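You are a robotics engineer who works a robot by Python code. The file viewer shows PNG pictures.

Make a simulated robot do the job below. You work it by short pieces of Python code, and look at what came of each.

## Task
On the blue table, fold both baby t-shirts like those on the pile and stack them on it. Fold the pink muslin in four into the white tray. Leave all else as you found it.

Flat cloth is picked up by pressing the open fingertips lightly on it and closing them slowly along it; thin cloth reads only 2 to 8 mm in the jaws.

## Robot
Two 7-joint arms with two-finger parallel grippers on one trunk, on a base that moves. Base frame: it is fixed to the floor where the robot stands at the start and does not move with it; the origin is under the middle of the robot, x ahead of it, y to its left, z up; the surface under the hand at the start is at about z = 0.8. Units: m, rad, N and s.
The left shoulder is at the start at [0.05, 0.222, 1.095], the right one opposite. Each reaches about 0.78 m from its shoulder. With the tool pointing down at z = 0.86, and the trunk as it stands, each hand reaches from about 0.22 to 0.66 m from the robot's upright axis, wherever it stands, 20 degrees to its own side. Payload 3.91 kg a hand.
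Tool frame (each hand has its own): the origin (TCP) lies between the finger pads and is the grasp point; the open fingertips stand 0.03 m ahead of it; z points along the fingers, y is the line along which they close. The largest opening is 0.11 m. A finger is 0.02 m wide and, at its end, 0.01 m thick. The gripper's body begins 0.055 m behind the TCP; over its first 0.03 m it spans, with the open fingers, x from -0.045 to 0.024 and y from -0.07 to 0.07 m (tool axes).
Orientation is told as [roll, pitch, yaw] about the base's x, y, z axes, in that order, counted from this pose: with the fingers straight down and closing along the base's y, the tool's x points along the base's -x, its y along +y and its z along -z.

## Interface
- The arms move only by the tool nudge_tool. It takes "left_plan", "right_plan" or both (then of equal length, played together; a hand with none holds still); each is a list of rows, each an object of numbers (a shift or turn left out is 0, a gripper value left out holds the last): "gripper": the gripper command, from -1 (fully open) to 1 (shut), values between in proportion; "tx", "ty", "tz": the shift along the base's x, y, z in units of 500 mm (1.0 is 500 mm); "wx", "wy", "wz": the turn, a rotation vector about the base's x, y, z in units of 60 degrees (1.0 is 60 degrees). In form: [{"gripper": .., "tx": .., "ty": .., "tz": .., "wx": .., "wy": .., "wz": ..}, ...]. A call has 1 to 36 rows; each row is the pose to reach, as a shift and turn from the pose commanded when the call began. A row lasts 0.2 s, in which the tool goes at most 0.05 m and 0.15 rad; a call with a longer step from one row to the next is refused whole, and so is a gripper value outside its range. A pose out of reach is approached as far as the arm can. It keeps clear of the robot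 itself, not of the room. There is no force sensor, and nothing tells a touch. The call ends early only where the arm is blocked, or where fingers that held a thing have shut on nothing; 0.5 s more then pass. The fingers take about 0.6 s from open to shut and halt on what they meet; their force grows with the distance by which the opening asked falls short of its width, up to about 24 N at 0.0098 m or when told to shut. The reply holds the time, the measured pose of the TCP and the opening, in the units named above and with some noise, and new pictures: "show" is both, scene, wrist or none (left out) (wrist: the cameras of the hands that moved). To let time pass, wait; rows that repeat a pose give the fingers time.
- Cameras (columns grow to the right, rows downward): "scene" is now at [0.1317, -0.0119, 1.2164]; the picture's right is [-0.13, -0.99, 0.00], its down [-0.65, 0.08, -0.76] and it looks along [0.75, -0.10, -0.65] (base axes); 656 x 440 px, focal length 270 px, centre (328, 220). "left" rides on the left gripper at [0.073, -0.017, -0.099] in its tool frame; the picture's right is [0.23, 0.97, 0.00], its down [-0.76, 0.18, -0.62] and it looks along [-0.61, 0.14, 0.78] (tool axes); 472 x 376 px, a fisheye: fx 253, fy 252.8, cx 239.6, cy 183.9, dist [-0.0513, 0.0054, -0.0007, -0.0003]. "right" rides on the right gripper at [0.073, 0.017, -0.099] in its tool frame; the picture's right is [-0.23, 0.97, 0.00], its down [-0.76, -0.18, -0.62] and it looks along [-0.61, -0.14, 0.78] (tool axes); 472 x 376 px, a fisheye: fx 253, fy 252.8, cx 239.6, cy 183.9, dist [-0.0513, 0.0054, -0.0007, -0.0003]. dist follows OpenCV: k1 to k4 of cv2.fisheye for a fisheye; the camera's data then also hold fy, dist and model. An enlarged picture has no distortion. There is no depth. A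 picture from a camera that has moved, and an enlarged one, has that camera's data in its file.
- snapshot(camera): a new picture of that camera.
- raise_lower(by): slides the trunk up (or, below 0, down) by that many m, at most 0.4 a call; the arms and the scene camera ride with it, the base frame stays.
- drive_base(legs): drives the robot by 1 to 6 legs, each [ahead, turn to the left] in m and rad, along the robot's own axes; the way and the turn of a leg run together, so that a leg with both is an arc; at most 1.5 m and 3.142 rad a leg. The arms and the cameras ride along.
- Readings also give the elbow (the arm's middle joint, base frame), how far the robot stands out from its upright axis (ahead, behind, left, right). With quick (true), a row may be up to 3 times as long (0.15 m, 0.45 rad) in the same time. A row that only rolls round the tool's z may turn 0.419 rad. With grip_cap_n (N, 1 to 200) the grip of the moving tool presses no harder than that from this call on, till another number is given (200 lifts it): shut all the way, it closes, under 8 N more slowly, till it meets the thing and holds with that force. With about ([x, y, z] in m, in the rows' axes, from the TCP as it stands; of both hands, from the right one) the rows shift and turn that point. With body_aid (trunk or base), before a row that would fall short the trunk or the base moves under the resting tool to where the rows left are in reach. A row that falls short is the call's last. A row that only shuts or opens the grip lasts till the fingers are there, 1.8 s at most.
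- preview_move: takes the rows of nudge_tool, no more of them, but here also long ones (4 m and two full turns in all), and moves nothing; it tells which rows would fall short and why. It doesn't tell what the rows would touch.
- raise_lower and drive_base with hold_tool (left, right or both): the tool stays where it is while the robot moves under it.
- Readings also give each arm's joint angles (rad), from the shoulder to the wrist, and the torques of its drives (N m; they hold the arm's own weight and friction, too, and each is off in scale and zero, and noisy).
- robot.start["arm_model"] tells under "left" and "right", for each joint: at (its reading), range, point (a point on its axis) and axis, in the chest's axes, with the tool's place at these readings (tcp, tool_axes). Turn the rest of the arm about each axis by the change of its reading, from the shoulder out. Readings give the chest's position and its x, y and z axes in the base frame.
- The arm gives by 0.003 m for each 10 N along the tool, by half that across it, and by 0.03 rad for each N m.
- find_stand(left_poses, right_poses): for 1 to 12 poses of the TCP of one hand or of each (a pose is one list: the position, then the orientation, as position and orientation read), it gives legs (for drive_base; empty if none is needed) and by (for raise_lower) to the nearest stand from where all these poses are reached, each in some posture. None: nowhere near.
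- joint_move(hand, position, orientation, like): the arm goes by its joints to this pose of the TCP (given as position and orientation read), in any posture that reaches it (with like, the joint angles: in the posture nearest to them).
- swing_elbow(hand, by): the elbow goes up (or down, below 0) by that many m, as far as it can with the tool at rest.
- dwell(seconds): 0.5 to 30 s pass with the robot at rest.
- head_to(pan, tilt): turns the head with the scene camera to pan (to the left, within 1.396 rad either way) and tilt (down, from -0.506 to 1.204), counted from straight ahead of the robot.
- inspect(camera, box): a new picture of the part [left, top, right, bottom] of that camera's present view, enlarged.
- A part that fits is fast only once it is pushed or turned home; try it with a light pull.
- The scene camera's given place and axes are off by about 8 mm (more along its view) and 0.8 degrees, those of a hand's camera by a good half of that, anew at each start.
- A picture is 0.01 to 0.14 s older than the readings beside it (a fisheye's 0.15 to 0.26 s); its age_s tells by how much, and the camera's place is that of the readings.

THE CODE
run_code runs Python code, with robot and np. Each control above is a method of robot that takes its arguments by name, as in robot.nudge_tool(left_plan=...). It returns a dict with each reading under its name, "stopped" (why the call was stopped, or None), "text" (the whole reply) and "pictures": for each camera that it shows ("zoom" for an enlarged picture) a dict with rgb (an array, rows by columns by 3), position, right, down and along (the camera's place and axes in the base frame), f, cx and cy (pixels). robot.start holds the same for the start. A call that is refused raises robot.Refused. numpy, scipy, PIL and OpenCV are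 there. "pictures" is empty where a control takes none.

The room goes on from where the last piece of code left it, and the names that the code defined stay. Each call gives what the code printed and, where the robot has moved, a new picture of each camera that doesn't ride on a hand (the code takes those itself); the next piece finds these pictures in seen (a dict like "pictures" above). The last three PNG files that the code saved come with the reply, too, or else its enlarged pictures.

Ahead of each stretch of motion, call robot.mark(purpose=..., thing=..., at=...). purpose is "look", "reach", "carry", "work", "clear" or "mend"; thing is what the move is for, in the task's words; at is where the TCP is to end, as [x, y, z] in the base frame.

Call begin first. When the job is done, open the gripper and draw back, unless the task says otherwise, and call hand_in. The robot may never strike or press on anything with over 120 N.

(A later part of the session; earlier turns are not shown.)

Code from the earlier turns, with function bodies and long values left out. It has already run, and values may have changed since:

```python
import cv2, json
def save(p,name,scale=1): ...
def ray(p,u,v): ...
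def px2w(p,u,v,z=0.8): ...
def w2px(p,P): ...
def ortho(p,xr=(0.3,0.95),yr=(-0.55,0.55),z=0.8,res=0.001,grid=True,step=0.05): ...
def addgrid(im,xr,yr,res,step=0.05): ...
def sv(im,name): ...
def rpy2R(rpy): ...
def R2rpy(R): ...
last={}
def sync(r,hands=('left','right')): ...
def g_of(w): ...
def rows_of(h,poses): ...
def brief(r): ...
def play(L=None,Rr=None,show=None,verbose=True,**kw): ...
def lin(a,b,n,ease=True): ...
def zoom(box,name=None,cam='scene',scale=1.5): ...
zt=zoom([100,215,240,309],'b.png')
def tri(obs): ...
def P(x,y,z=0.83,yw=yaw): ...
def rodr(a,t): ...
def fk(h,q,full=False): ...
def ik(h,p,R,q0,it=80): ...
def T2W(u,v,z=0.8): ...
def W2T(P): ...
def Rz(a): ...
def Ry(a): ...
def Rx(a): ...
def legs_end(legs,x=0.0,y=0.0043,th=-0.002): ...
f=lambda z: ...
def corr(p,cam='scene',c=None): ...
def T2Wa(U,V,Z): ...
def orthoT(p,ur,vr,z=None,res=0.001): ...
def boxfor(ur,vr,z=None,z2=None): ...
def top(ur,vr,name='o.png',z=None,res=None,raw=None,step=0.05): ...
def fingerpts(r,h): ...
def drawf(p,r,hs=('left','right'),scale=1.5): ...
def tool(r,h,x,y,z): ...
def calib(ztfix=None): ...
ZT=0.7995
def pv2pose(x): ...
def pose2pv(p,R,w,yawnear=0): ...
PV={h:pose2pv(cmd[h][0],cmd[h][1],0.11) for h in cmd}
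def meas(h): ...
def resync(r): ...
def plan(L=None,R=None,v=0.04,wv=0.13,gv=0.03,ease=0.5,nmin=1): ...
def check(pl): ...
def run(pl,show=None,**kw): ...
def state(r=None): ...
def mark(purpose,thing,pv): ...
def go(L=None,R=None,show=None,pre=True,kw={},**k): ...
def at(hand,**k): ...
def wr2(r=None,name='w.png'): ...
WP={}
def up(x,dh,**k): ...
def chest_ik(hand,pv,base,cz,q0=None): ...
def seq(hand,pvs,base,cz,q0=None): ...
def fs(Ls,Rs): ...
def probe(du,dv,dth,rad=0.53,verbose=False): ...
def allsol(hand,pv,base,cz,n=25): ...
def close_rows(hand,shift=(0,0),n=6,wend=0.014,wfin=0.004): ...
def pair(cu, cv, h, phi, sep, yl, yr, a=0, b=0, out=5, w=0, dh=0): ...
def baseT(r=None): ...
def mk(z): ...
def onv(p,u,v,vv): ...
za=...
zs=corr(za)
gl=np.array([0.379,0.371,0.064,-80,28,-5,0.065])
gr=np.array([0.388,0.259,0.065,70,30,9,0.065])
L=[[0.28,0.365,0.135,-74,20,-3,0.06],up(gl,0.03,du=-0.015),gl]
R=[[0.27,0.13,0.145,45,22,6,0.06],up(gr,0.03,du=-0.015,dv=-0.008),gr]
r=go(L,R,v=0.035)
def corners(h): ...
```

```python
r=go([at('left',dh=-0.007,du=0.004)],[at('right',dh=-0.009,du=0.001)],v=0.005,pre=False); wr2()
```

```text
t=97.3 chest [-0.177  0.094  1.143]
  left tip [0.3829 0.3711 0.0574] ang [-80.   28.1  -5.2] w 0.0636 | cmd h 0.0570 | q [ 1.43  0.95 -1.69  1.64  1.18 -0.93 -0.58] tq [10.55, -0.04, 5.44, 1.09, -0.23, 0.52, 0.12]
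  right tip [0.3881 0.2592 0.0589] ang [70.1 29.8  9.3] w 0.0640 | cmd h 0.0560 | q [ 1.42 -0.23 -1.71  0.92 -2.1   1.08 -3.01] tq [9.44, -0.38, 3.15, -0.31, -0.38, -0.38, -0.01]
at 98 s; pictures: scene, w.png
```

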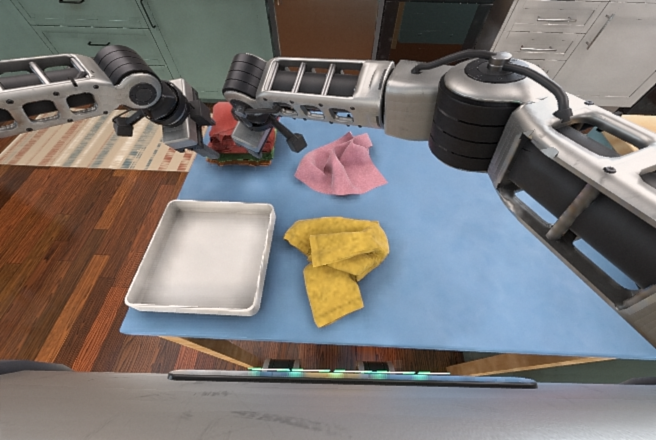

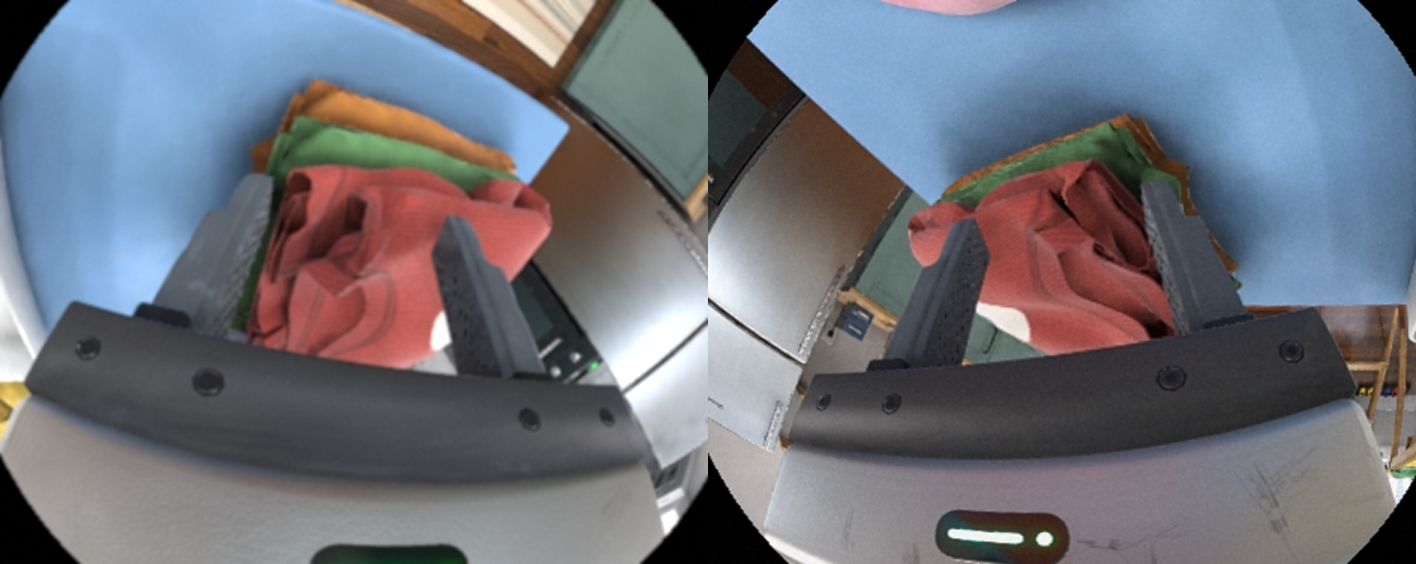

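```python
def scoop(hand,h0,h1,du,n=7,wend=0.016):
    x0=PV[hand].copy(); rows=[]
    for i in range(1,n+1):
        x=x0.copy(); x[6]=x0[6]+(wend-x0[6])*i/n; s=(x0[6]-x[6])/(x0[6]-0.008); x[2]=h0+(h1-h0)*s; x[0]+=du*s; rows.append(x)
    x=x0.copy(); x[6]=0; x[2]=h1; x[0]+=du; rows.append(x)
    return np.array(rows)
pl={'left':np.vstack([at('left',h=0.0605),scoop('left',0.0605,0.0465,0.003)]),'right':np.vstack([at('right',h=0.0595),scoop('right',0.0595,0.0475,0.005)])}
r=run(pl); wr2()
```

```text
t=99.7 chest [-0.178  0.094  1.142]
  left tip [0.3855 0.3704 0.0498] ang [-80.1  28.3  -5.2] w 0.0085 | cmd h 0.0465 | q [ 1.42  0.94 -1.69  1.62  1.17 -0.91 -0.59] tq [9.04, 0.31, 4.48, 0.44, -0.07, 0.4, 0.03]
  right tip [0.3934 0.2588 0.0511] ang [70.2 30.2  9. ] w 0.0070 | cmd h 0.0475 | q [ 1.43 -0.26 -1.77  0.88 -2.06  1.04 -3.01] tq [8.87, 0.47, 2.66, 0.04, -0.22, -0.52, 0.04]
at 100 s; pictures: scene, w.png
```

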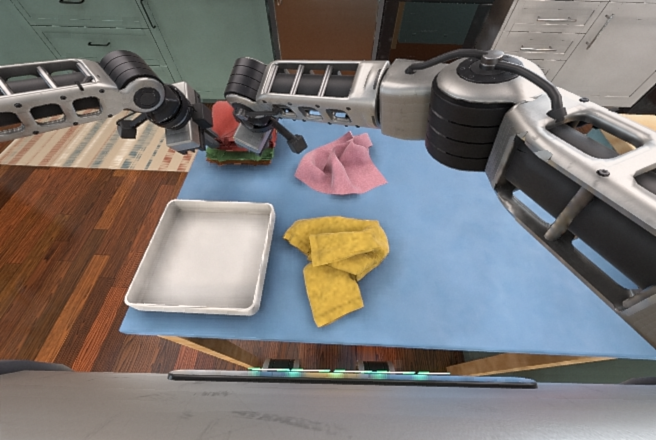

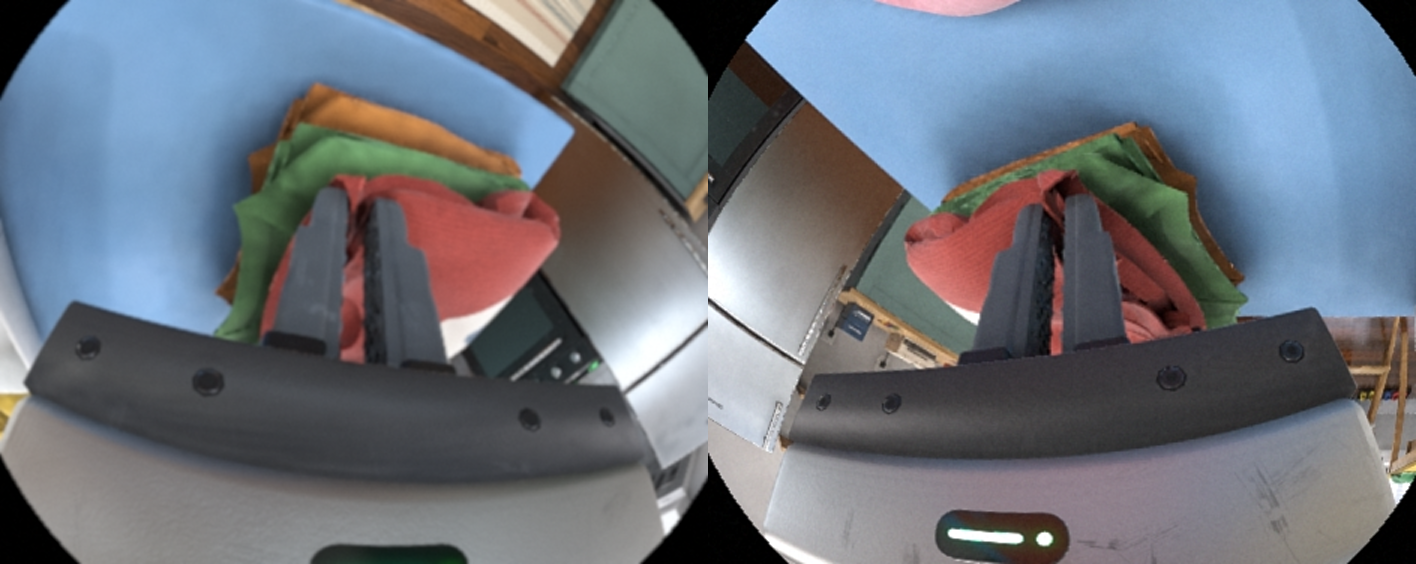

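```python
L=[at('left',h=0.08,du=0.003,a=31),at('left',h=0.125,du=0.025,a=40,dv=0.004)]; R=[at('right',h=0.08,du=0.003,a=33),at('right',h=0.125,du=0.020,a=41,dv=0.002)]
r=go(L,R,v=0.022)
if r: wr2(); za=zoom([150,50,320,190],'a.png')
```

```text
preview(5 rows): every row is in reach
t=101.4 chest [-0.176  0.095  1.142]
  left tip [0.4112 0.3749 0.1254] ang [-80.1  40.   -5.3] w 0.0048 | cmd h 0.1250 | q [ 1.51  1.   -1.65  1.72  1.05 -0.88 -0.5 ] tq [10.97, 0.28, 5.87, 0.93, -0.37, 0.52, 0.11]
  right tip [0.415  0.2608 0.1258] ang [70.1 41.1  9. ] w 0.0044 | cmd h 0.1250 | q [ 1.57 -0.22 -1.78  1.01 -2.17  1.08 -2.87] tq [10.55, 0.45, 4.27, -0.46, -0.46, -0.23, 0.02]
at 102 s; pictures: scene, w.png, a.png
```

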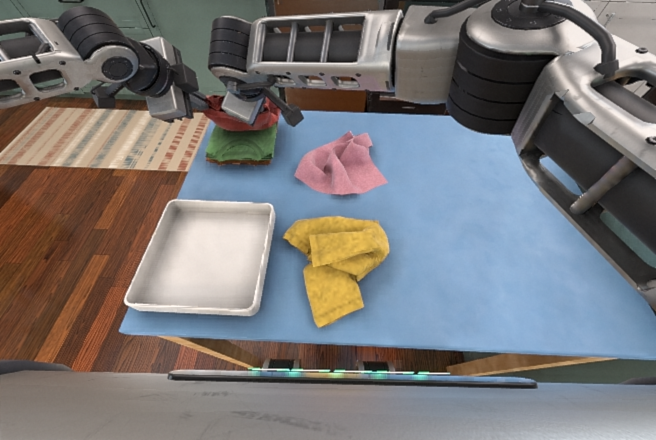

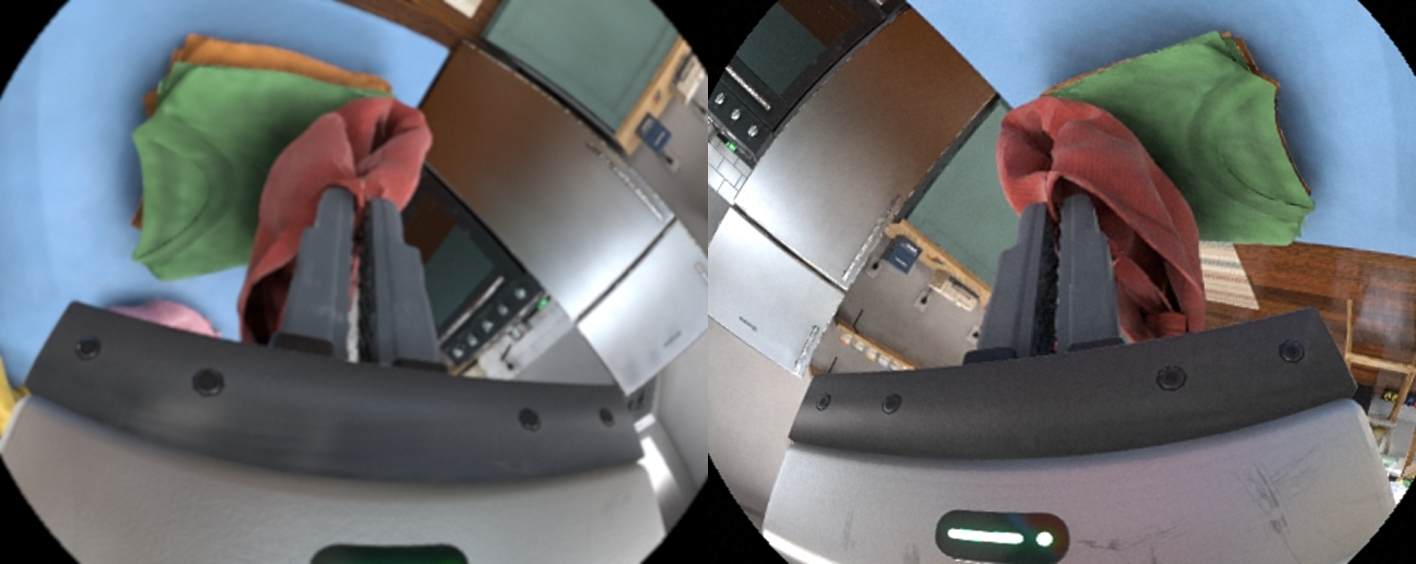

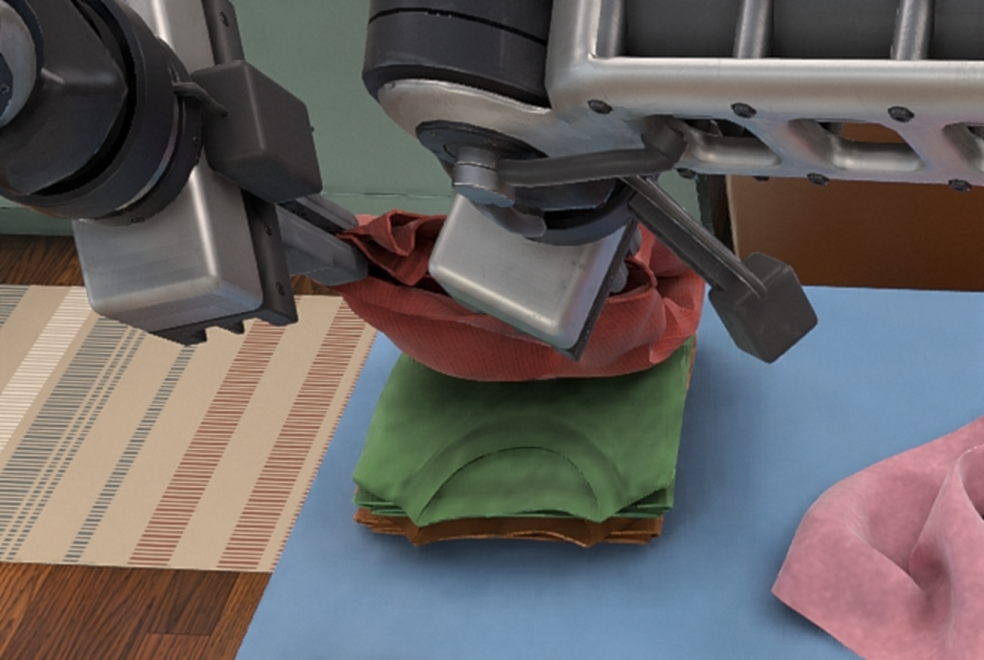

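```python
def profile(cam,vv,name,ur=(0.30,0.58),hr=(0,0.2),res=0.0004):
    uv=w2px(WP[cam],T2W(np.mean(ur)+0.02,vv,ZT+0.07))
    p=corr(zoom([max(0,uv[0]-110),max(0,uv[1]-90),min(472,uv[0]+110),min(376,uv[1]+90)],None,cam=cam),cam)
    hs=hr[1]-res*np.arange(int((hr[1]-hr[0])/res)); us=ur[0]+res*np.arange(int((ur[1]-ur[0])/res))
    H,U=np.meshgrid(hs,us,indexing='ij'); uv=w2px(p,T2Wa(U,np.full_like(U,vv),ZT+H)).astype(np.float32)
    im=cv2.remap(np.ascontiguousarray(p['rgb'].astype(np.uint8)),uv[...,0],uv[...,1],cv2.INTER_CUBIC)
    for u in np.arange(ur[0],ur[1],0.02):
        c=int((u-ur[0])/res); im[::4,c]=255; cv2.putText(im,'%.2f'%u,(c,12),0,0.4,(255,255,0),1)
    for h in np.arange(hr[0]+0.02,hr[1],0.02):
        c=int((hr[1]-h)/res); im[c,::4]=255; cv2.putText(im,'%.2f'%h,(0,c),0,0.4,(255,255,0),1)
    return im
sv(np.hstack([profile('left',0.39,''),profile('right',0.245,'')]),'b.png')
zoom([130,40,330,240],'c.png',cam='left',scale=1.6); zoom([160,40,360,240],'d.png',cam='right',scale=1.6)
```

```text
at 102 s; pictures: b.png, c.png, d.png
```

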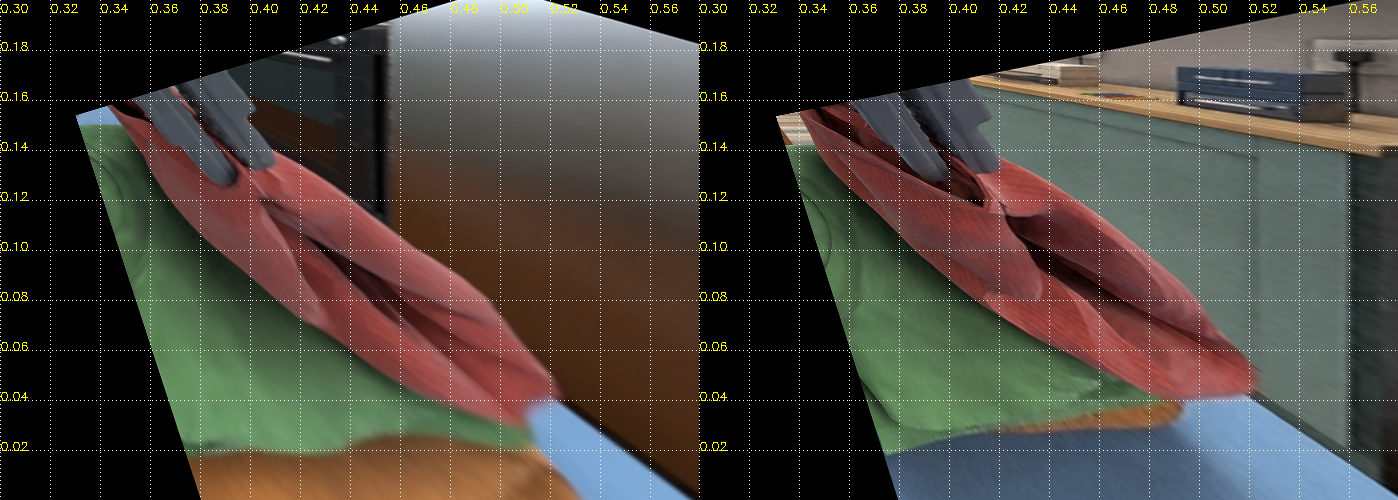

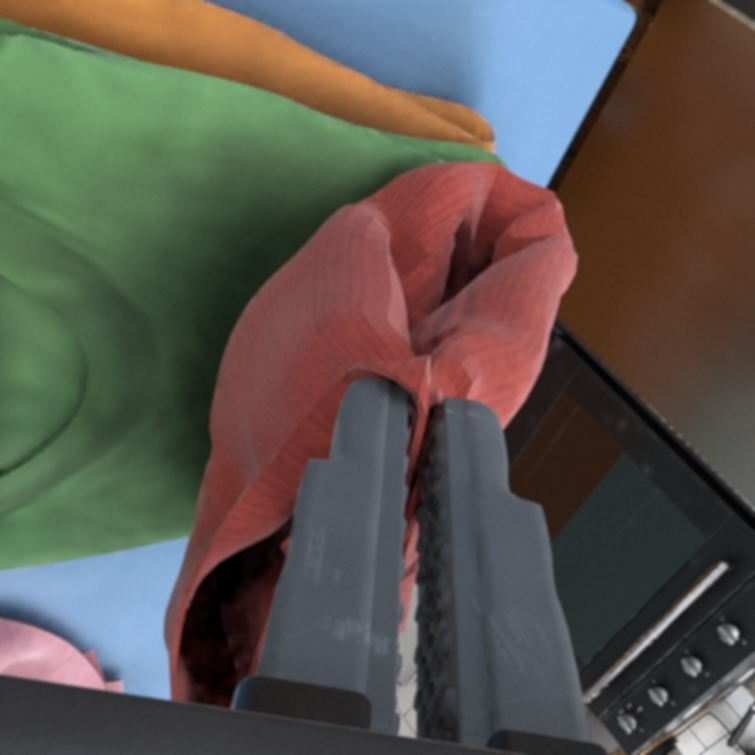

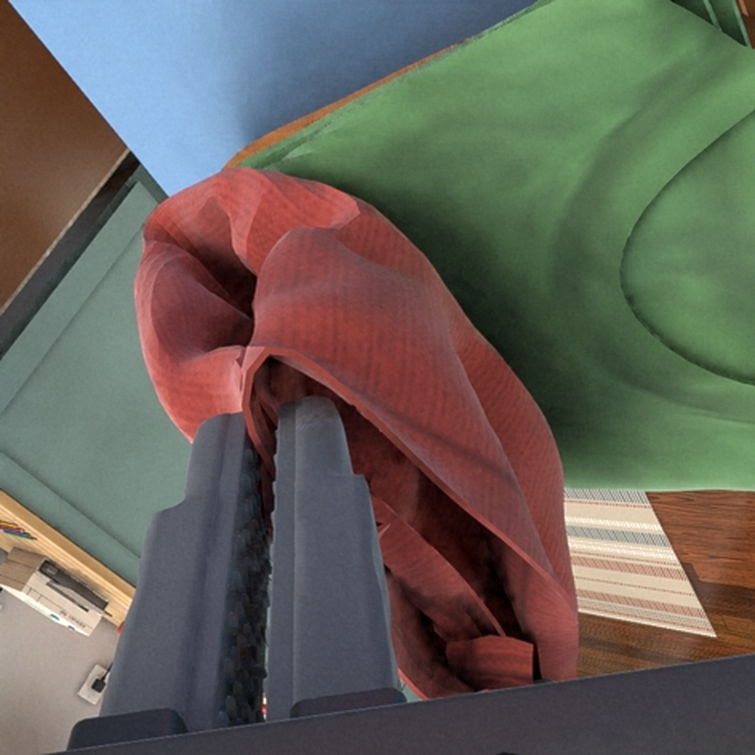

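```python
L=[at('left',u=0.393,h=0.100,a=45,v=0.377),at('left',u=0.383,h=0.076,a=50,v=0.378),at('left',u=0.380,h=0.058,a=53,v=0.378)]
R=[at('right',u=0.397,h=0.100,a=46,v=0.260,yaw=72),at('right',u=0.387,h=0.076,a=51,v=0.259,yaw=74),at('right',u=0.384,h=0.059,a=54,v=0.259,yaw=75,b=7)]
r=go(L,R,v=0.016)
if r:
    wr2(); sv(np.hstack([profile('left',0.39,''),profile('right',0.245,'')]),'b.png')
```

```text
preview(7 rows): every row is in reach
t=104.0 chest [-0.176  0.095  1.142]
  left tip [0.3799 0.3776 0.0578] ang [-80.   53.   -5.4] w 0.0048 | cmd h 0.0580 | q [ 1.19  1.1  -1.62  1.88  0.33 -0.7  -0.01] tq [9.49, 1.78, 5.34, 1.43, -0.37, 0.15, -0.01]
  right tip [0.3844 0.2589 0.06  ] ang [75.1 54.2  7. ] w 0.0044 | cmd h 0.0590 | q [ 1.47 -0.27 -2.02  1.15 -2.54  1.14 -2.52] tq [9.92, -0.2, 4.19, -0.58, -0.46, 0.24, -0.03]
at 104 s; pictures: scene, w.png, b.png
```

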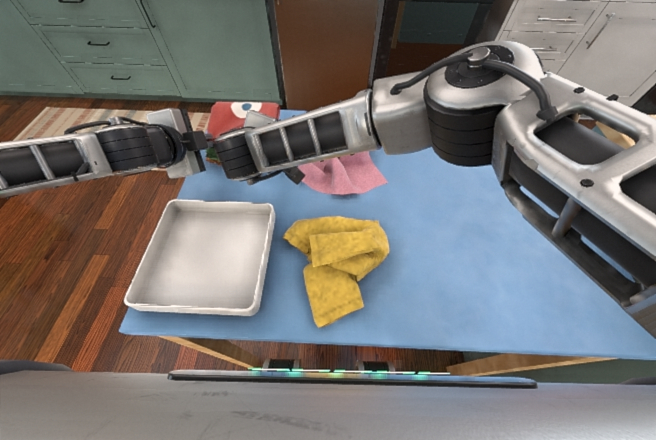

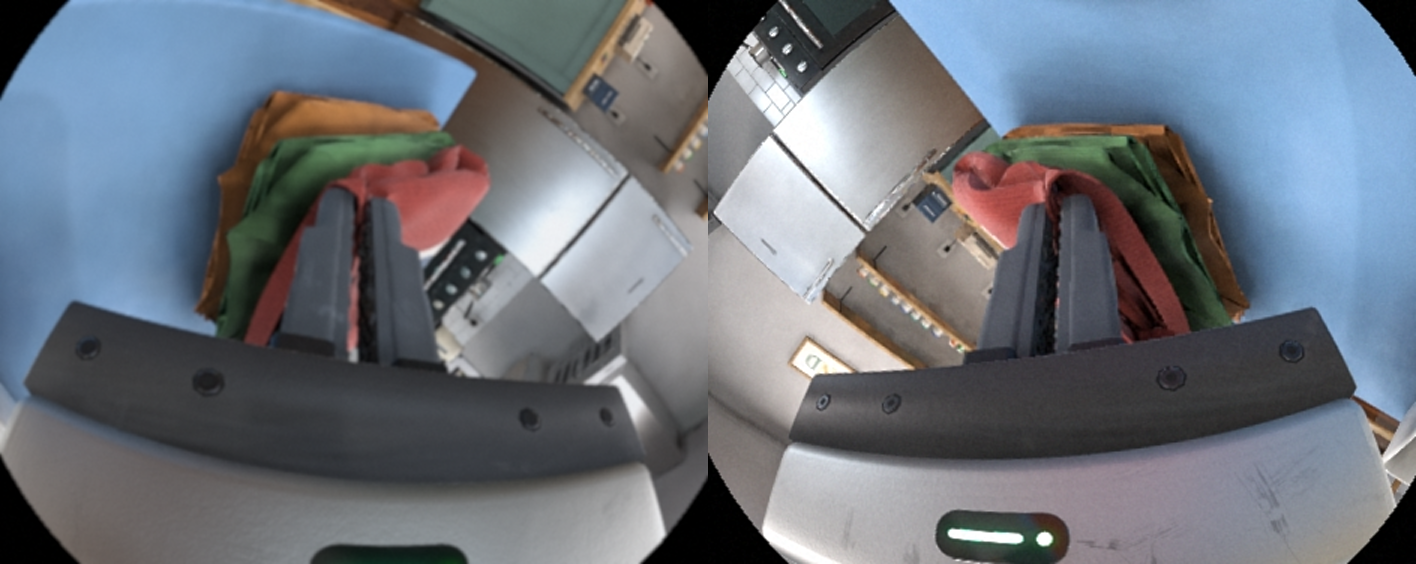

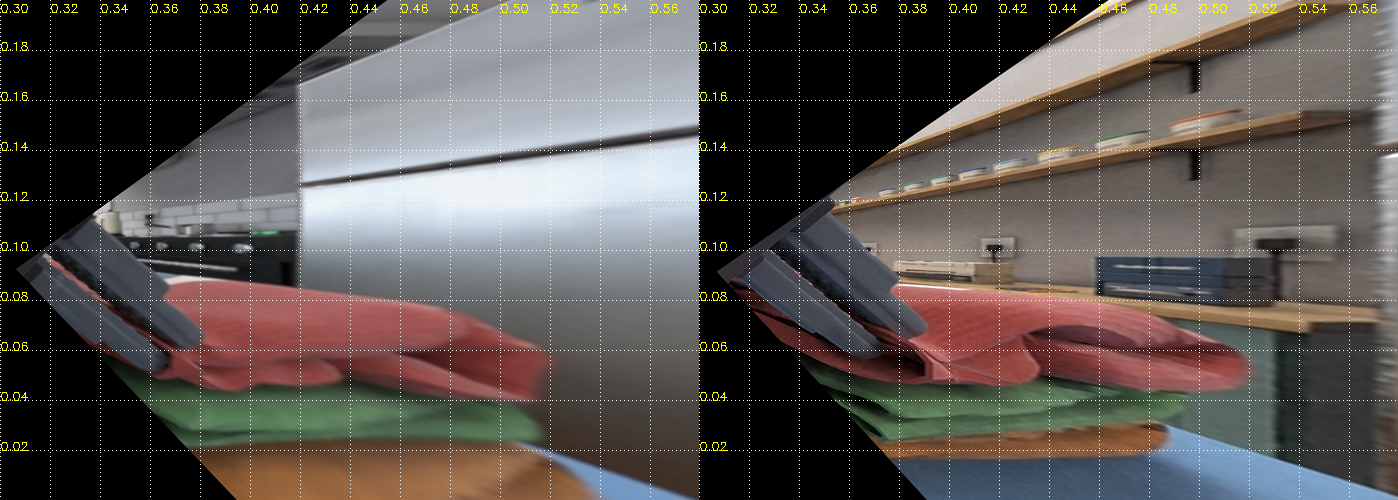

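```python
def rel(hand):
    return [at(hand,w=0.016,du=0.001,dh=0.004),at(hand,w=0.022,du=-0.004,dh=0.006),at(hand,w=0.024,du=-0.018,dh=0.006),at(hand,w=0.024,du=-0.038,dh=0.008)]
pl={h:np.array(rel(h)) for h in ('left','right')}
L=[at('left',du=-0.075,dv=0.005,w=0.03,h=0.09,a=45),[0.23,0.36,0.14,-75,15,0,0.045],[0.17,0.33,0.16,-60,5,0,0.045]]
R=[at('right',du=-0.075,dv=-0.015,w=0.03,h=0.095,a=45,yaw=68),[0.23,0.08,0.15,20,15,0,0.045],[0.15,-0.09,0.16,-25,5,0,0.045]]
def cont(pl,L=None,R=None,**k):
    keep=dict(PV)
    for h in pl: PV[h]=pl[h][-1]
    p2=plan(L,R,**k); PV.update(keep)
    return {h:np.vstack([pl[h],p2[h]]) for h in pl}
pl=cont(pl,L,R,v=0.04,ease=0.3)
if check(pl):
    mark('clear','red baby t-shirt',R[-1]); r=run(pl)
    za=zoom([180,85,310,185],'a.png'); top((0.3,0.57),(0.18,0.46),'b.png',z=ZT+0.06,res=0.0004,step=0.02)
    zy3=zoom([265,205,410,335],'c.png',scale=1.8)
```

```text
preview(21 rows): every row is in reach
t=108.7 chest [-0.176  0.095  1.142]
  left tip [0.1703 0.3297 0.1598] ang [-60.1   5.2  -0.1] w 0.0437 | cmd h 0.1600 | q [ 1.62  1.12 -1.49  2.26  1.59 -1.61  0.08] tq [7.51, -1.34, 4.71, -0.07, 0.09, 0.21, 0.07]
  right tip [ 0.1502 -0.0895  0.1606] ang [-24.9   5.    0. ] w 0.0433 | cmd h 0.1600 | q [ 1.52  1.02 -1.36  2.37 -1.55  1.69 -1.34] tq [7.1, 1.47, 3.92, -0.47, 0.03, 0.01, -0.01]
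at 109 s; pictures: scene, a.png, b.png, c.png
```

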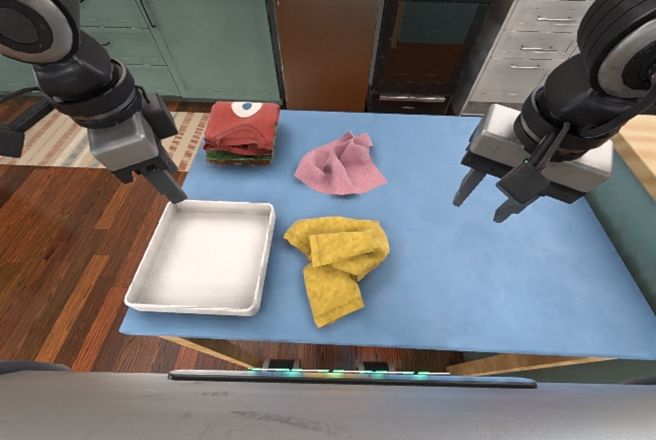

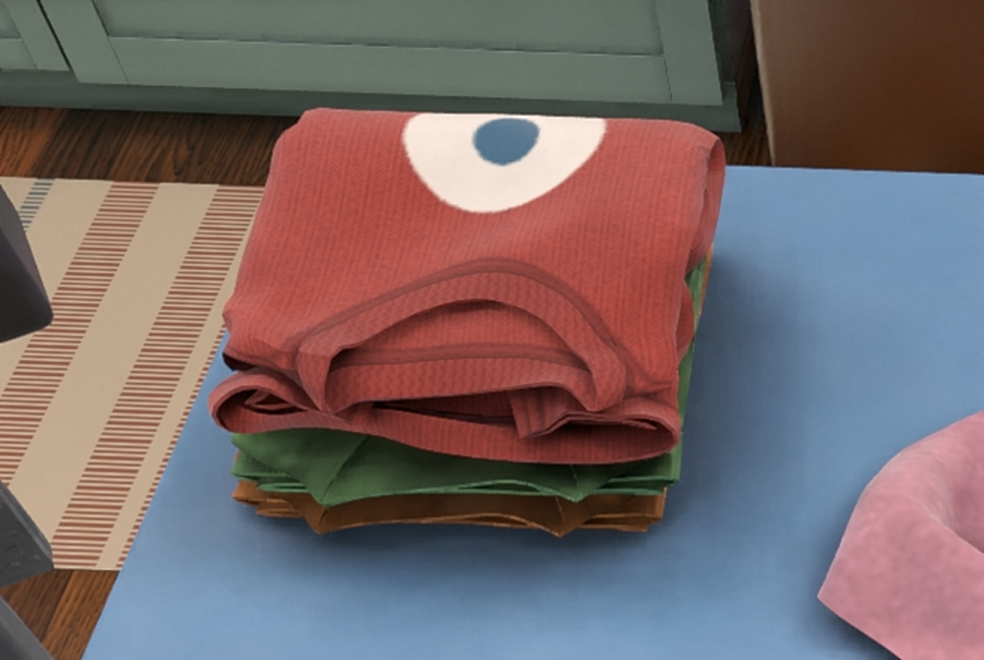

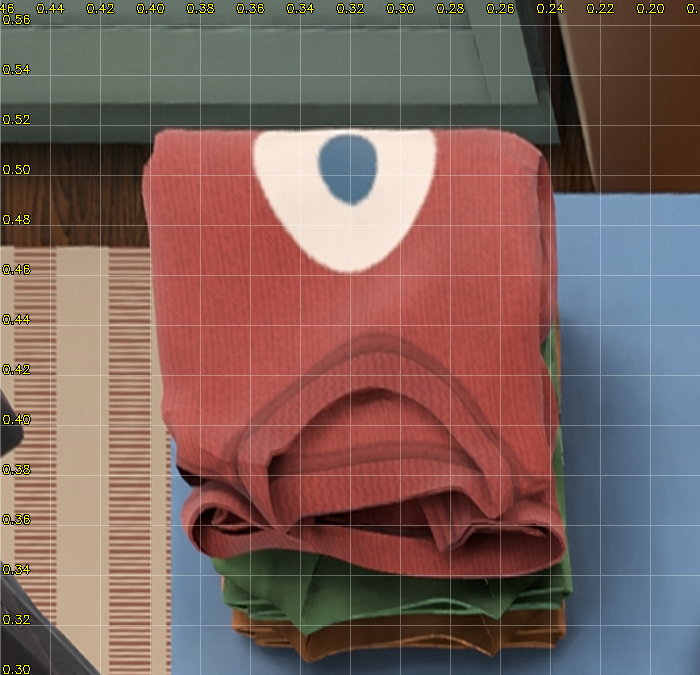

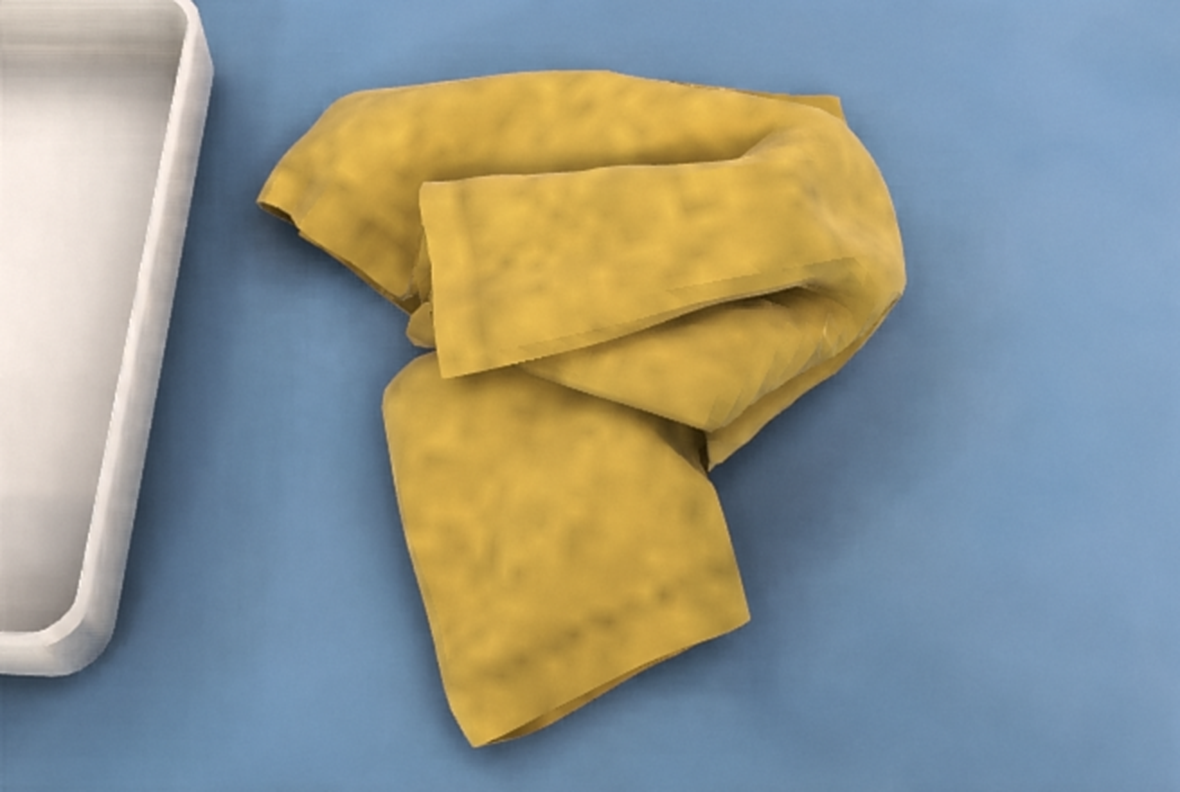

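```python
wr2()
def zoomat(cam,P,half,name=None,scale=1.6):
    pp=corr(robot.snapshot(camera=cam)['pictures'][cam],cam); uv=w2px(pp,P); Wd,H=(656,440) if cam=='scene' else (472,376)
    hx=half*(1.49 if cam=='scene' else 1)
    return corr(zoom([max(0,uv[0]-hx),max(0,uv[1]-half),min(Wd,uv[0]+hx),min(H,uv[1]+half)],name,cam=cam,scale=scale),cam)
yl=zoomat('left',T2W(0.15,0.10,0.82),60,'a.png',1.8); yr=zoomat('right',T2W(0.16,0.09,0.82),70,'b.png',1.8)
ys=zoomat('scene',T2W(0.18,0.10,0.825),36,'c.png',1.9)
```

```text
at 109 s; pictures: a.png, b.png, c.png
```

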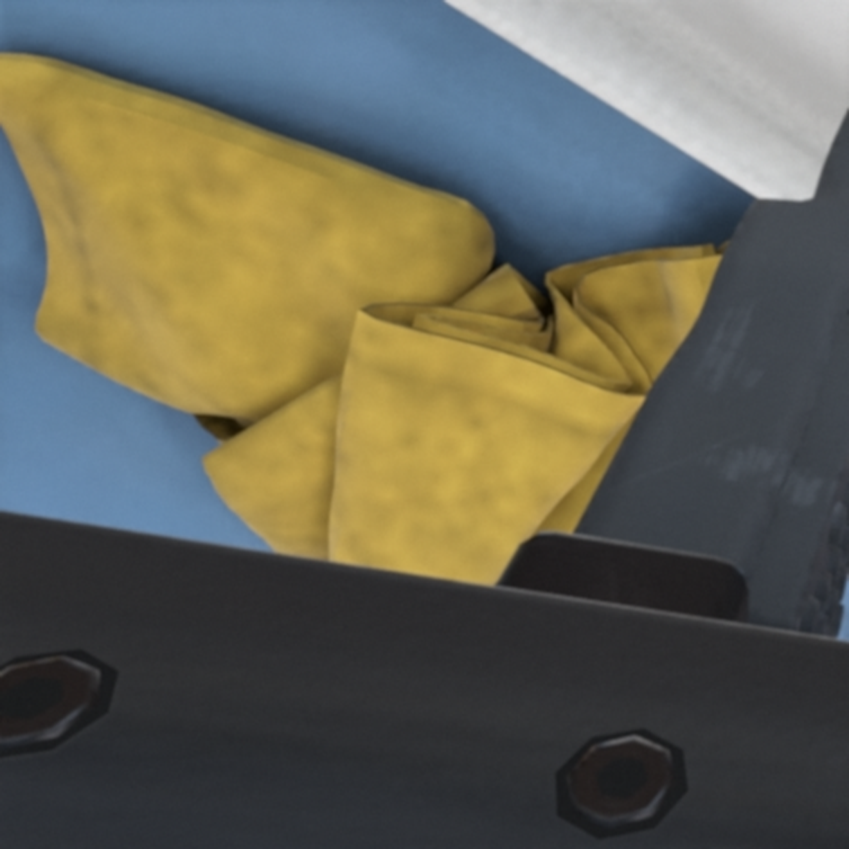

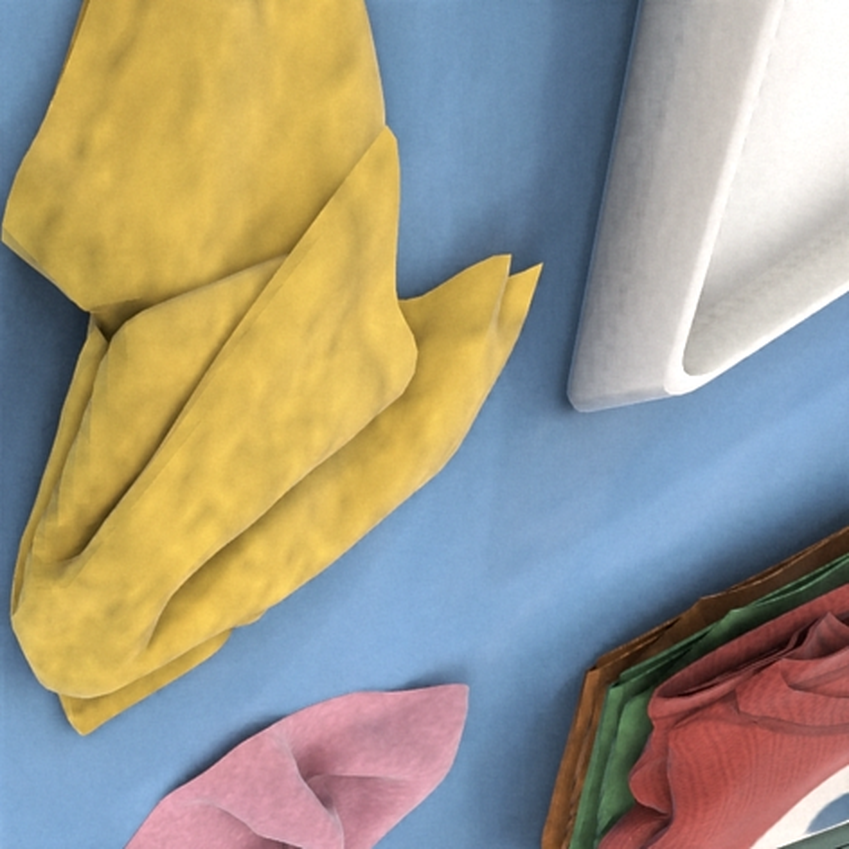

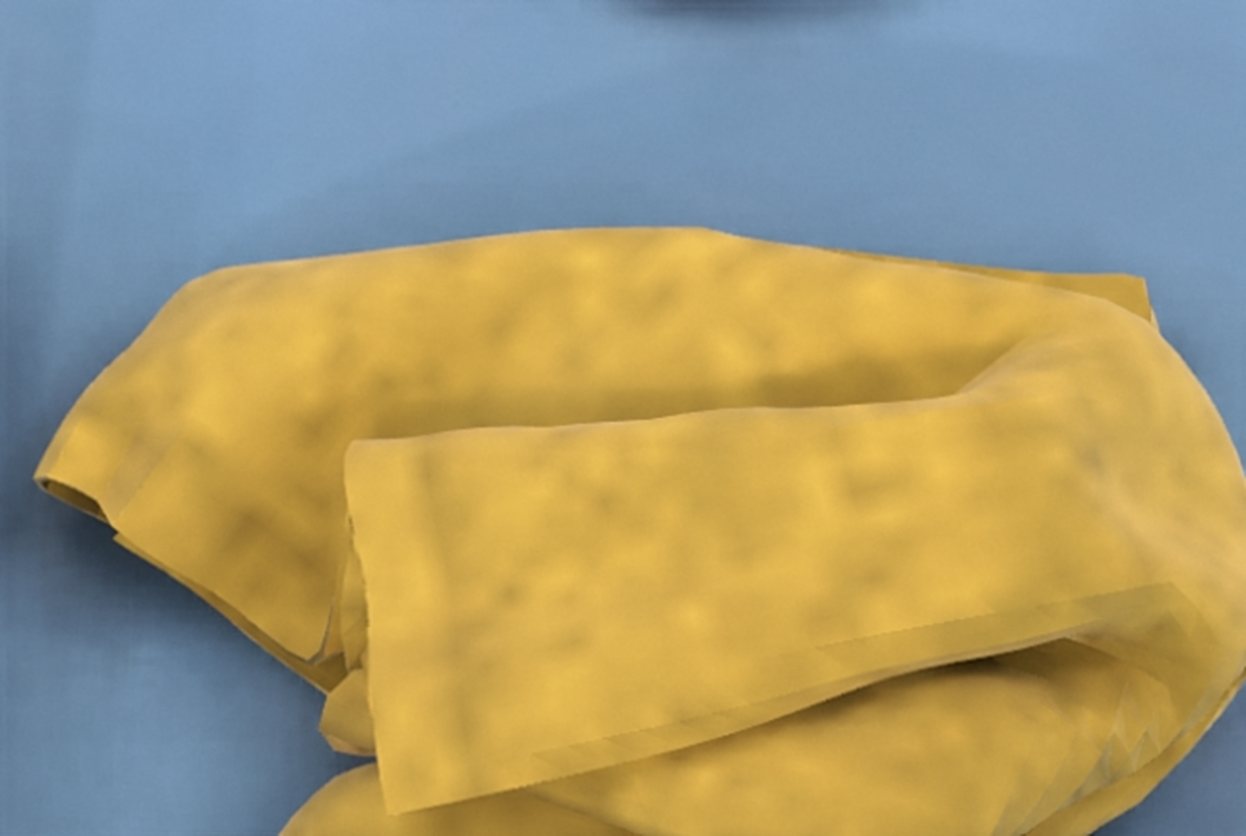

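```python
def tr(nm,o):
    c=tri([(p_,u/s,v/s) for p_,u,v,s in o]); print(nm,np.round(W2T(c[0])-[0,0,ZT],4),c[1]); return W2T(c[0])-[0,0,ZT]
Y3=corr(zy3)
tr('H1',[(ys,388,813,1.9),(yl,362,308,1.8),(yr,387,126,1.8)])
tr('hemfold',[(ys,350,442,1.9),(yl,643,397,1.8),(yr,415,360,1.8)])
tr('pleat tip',[(Y3,712,428,1.8),(yl,205,462,1.8),(yr,122,328,1.8)])
tr('collar tip',[(Y3,412,335,1.8),(yl,508,266,1.8)])
tr('left tip',[(ys,37,478,1.9),(yr,541,263,1.8)])
tr('A low',[(Y3,750,620,1.8),(yl,38,328,1.8)])
tr('B',[(ys,1143,278,1.9),(yr,82,734,1.8)])
tr('seam in',[(ys,1065,637,1.9),(yr,78,560,1.8)])
tr('A shoulder',[(Y3,385,395,1.8),(yl,478,208,1.8)])
```

```text
H1 [0.1057 0.132  0.0371] [array([3. , 2.6]), array([ 0.6, -0.4]), array([ 2.5, -0.6])]
hemfold [0.1672 0.1436 0.0331] [array([-0.8,  7. ]), array([-4.8, -2.7]), array([1.8, 8. ])]
pleat tip [0.094  0.0595 0.0401] [array([0.5, 0.3]), array([-1.1, -0.7]), array([0.8, 1.2])]
collar tip [0.128  0.1445 0.0149] [array([-0.6,  1.4]), array([1.1, 1.7])]
left tip [0.172  0.1954 0.0105] [array([0.8, 3.6]), array([1.4, 1.3])]
A low [0.0488 0.0488 0.0149] [array([-2. ,  4.5]), array([3.7, 4.3])]
B [0.2218 0.0124 0.0062] [array([1.4, 4.9]), array([1.3, 1. ])]
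seam in [0.1429 0.0321 0.0268] [array([2.2, 4.4]), array([1.6, 0.9])]
A shoulder [0.1139 0.151  0.0071] [array([ 0.6, -1.5]), array([-1.1, -1.6])]
at 109 s; pictures: none, as the robot has not moved
```

```python
tr('tray rim NR',[(corr(zt),700,522,1.5),(Y3,72,633,1.8)])
tr('tray rim FR',[(corr(zt),890,110,1.5),(yr,678,385,1.8)])
dd=np.array([0.4,-0.917]); g=np.array([0.1186,0.115,0.034,23.6,16,-36.7,0.034])
pre=up(g,0.003,du=-0.024*dd[0],dv=-0.024*dd[1])
pl=plan(L=[[0.12,0.20,0.10,0,10,-22,0.036],up(pre,0.02,du=-0.003,dv=0.008),pre],v=0.035,ease=0.5)
if check(pl):
    mark('reach','yellow baby t-shirt',g); r=run(pl); wr2(); ys=zoomat('scene',T2W(0.12,0.12,0.83),45,'a.png',1.5)
```

```text
tray rim NR [0.0338 0.22   0.0379] [array([-0.7,  0.2]), array([ 0.6, -0.4])]
tray rim FR [0.2299 0.2218 0.0353] [array([1.9, 3.5]), array([ 5.5, -0. ])]
preview(15 rows): left hand would fall short: row 11, 12, 13 (row 11: joint 4 at its end (1 is at the shoulder); short by 0.007 m and 0.07 rad; another posture of the arm reaches the last pose; with body_aid the robot looks for a place from which the rows are in reach)
at 109 s; pictures: scene
```

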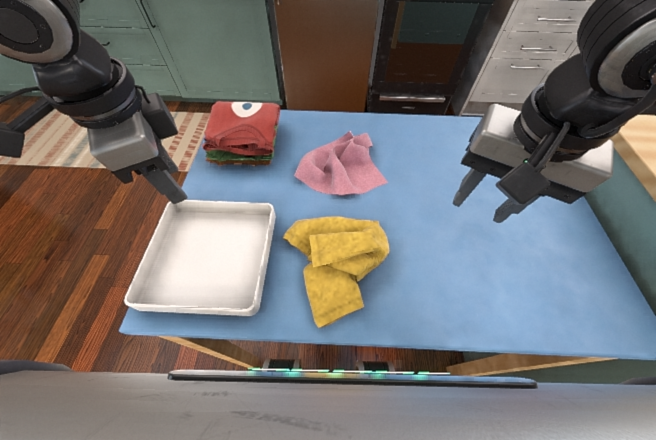

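```python
mark('reach','yellow baby t-shirt',g)
r=robot.raise_lower(by=0.085,hold_tool='both'); resync(r); state(r)
pl=plan(L=[[0.125,0.20,0.10,0,8,-22,0.036],up(pre,0.02,du=-0.003,dv=0.008),pre],v=0.035,ease=0.5)
if check(pl):
    r=run(pl); wr2(); ys=zoomat('scene',T2W(0.12,0.12,0.83),45,'a.png',1.5)
```

```text
t=110.6 chest [-0.176  0.095  1.226]
  left tip [0.1703 0.3296 0.1595] ang [-60.1   5.2  -0.1] w 0.0437 | cmd h 0.1595 | q [ 1.47  1.12 -1.65  2.26  1.35 -1.43  0.09] tq [7.97, 0.62, 4.57, 1.39, 0.11, 0.0, 0.04]
  right tip [ 0.1503 -0.0901  0.1606] ang [-24.8   4.9  -0.2] w 0.0433 | cmd h 0.1606 | q [ 1.33  1.03 -1.5   2.36 -1.84  1.54 -1.35] tq [7.14, 2.96, 4.36, 1.29, 0.07, 0.0, -0.01]
preview(15 rows): every row is in reach
t=114.0 chest [-0.176  0.095  1.227]
  left tip [0.1095 0.1364 0.0379] ang [ 23.8  16.  -36.9] w 0.0348 | cmd h 0.0370 | q [ 0.7   0.9  -1.58  2.23  0.48 -0.71  1.94] tq [5.24, 2.57, 3.17, 5.21, 0.07, 0.63, 0.07]
  right tip [ 0.1504 -0.0902  0.1607] ang [-24.8   4.9  -0.1] w 0.0433 | cmd h 0.1606 | q [ 1.32  1.03 -1.51  2.36 -1.85  1.54 -1.35] tq [6.49, 2.08, 4.16, 0.92, -0.03, -0.12, 0.02]
at 114 s; pictures: scene, w.png, a.png
```

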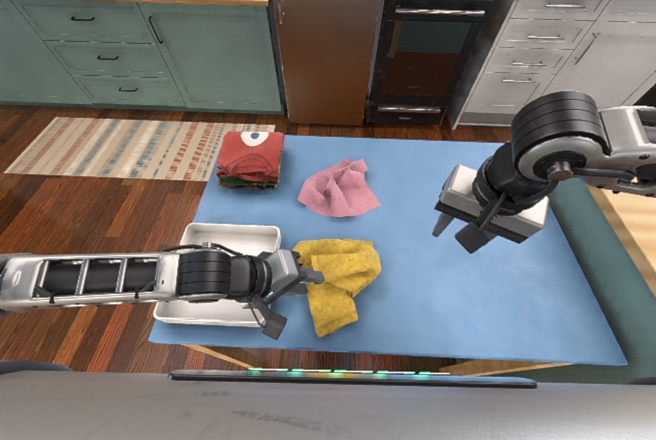

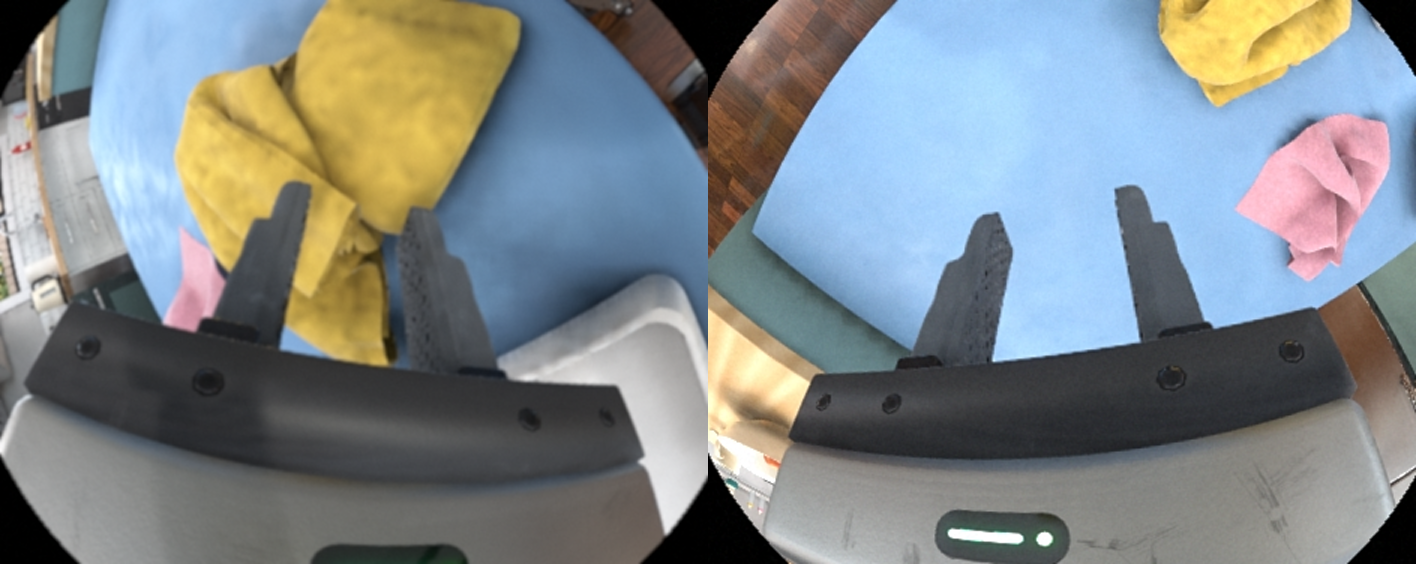

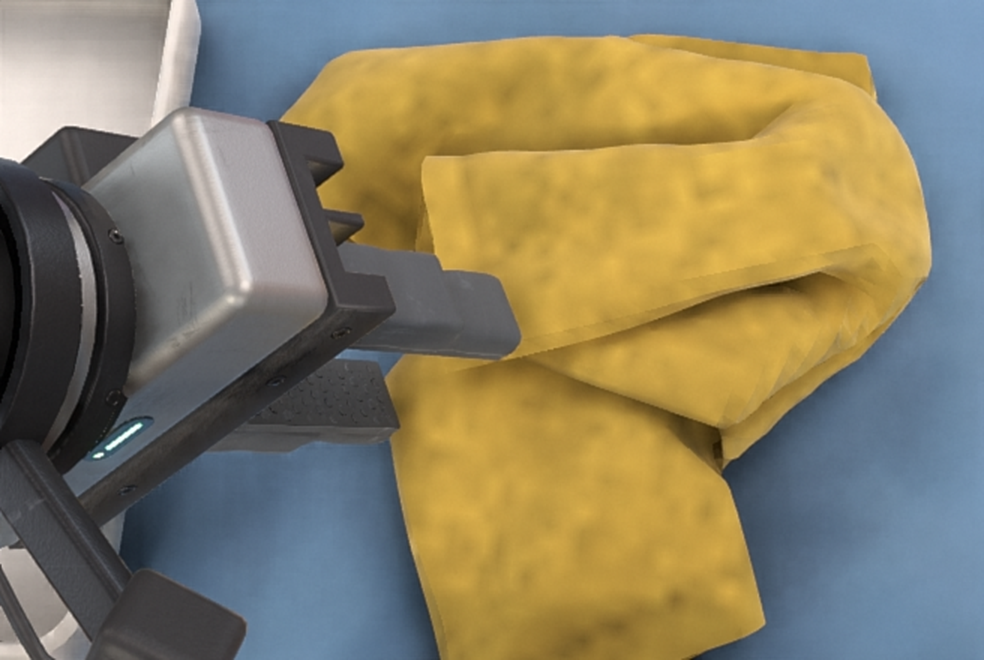

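```python
g2=up(g,0.001,du=0.0005,dv=-0.002)
pl=plan(L=[g2],v=0.012,ease=0.3)
pl['left']=np.vstack([pl['left'],up(g2,0,w=0.024),up(g2,0,w=0.015),up(g2,0,w=0)])
r=run(pl); wr2(name='w.png')
if last['left_width']>0.001:
    mark('work','yellow baby t-shirt',at('left',dh=0.05))
    r=go(L=[at('left',dh=0.05,dv=-0.015,du=-0.005,b=-28,a=12)],v=0.025); wr2(name='w2.png'); ys=zoomat('scene',T2W(0.14,0.08,0.84),55,'a.png',1.5)
```

```text
t=116.7 chest [-0.176  0.095  1.227]
  left tip [0.1193 0.1132 0.0356] ang [ 23.9  15.8 -36.9] w 0.0041 | cmd h 0.0350 | q [ 0.7   0.8  -1.56  2.18  0.48 -0.76  1.95] tq [5.41, 1.33, 3.43, 4.84, -0.08, 0.74, 0.05]
  right tip [ 0.1503 -0.0901  0.1608] ang [-24.8   4.9  -0.1] w 0.0433 | cmd h 0.1606 | q [ 1.32  1.03 -1.51  2.36 -1.85  1.54 -1.35] tq [6.74, 2.31, 4.13, 1.11, -0.02, -0.09, 0.01]
preview(4 rows): every row is in reach
t=118.4 chest [-0.176  0.095  1.228]
  left tip [0.1134 0.0983 0.0859] ang [ 23.5  11.8 -28.1] w 0.0041 | cmd h 0.0850 | q [ 0.87  0.66 -1.53  2.29  0.69 -1.14  2.02] tq [6.62, 0.11, 3.63, 4.01, 0.0, 0.62, 0.0]
  right tip [ 0.1504 -0.0901  0.1608] ang [-24.8   4.9  -0.1] w 0.0433 | cmd h 0.1606 | q [ 1.32  1.03 -1.51  2.36 -1.85  1.54 -1.35] tq [6.52, 2.61, 4.16, 1.14, -0.03, -0.14, 0.01]
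at 119 s; pictures: scene, w.png, w2.png, a.png
```

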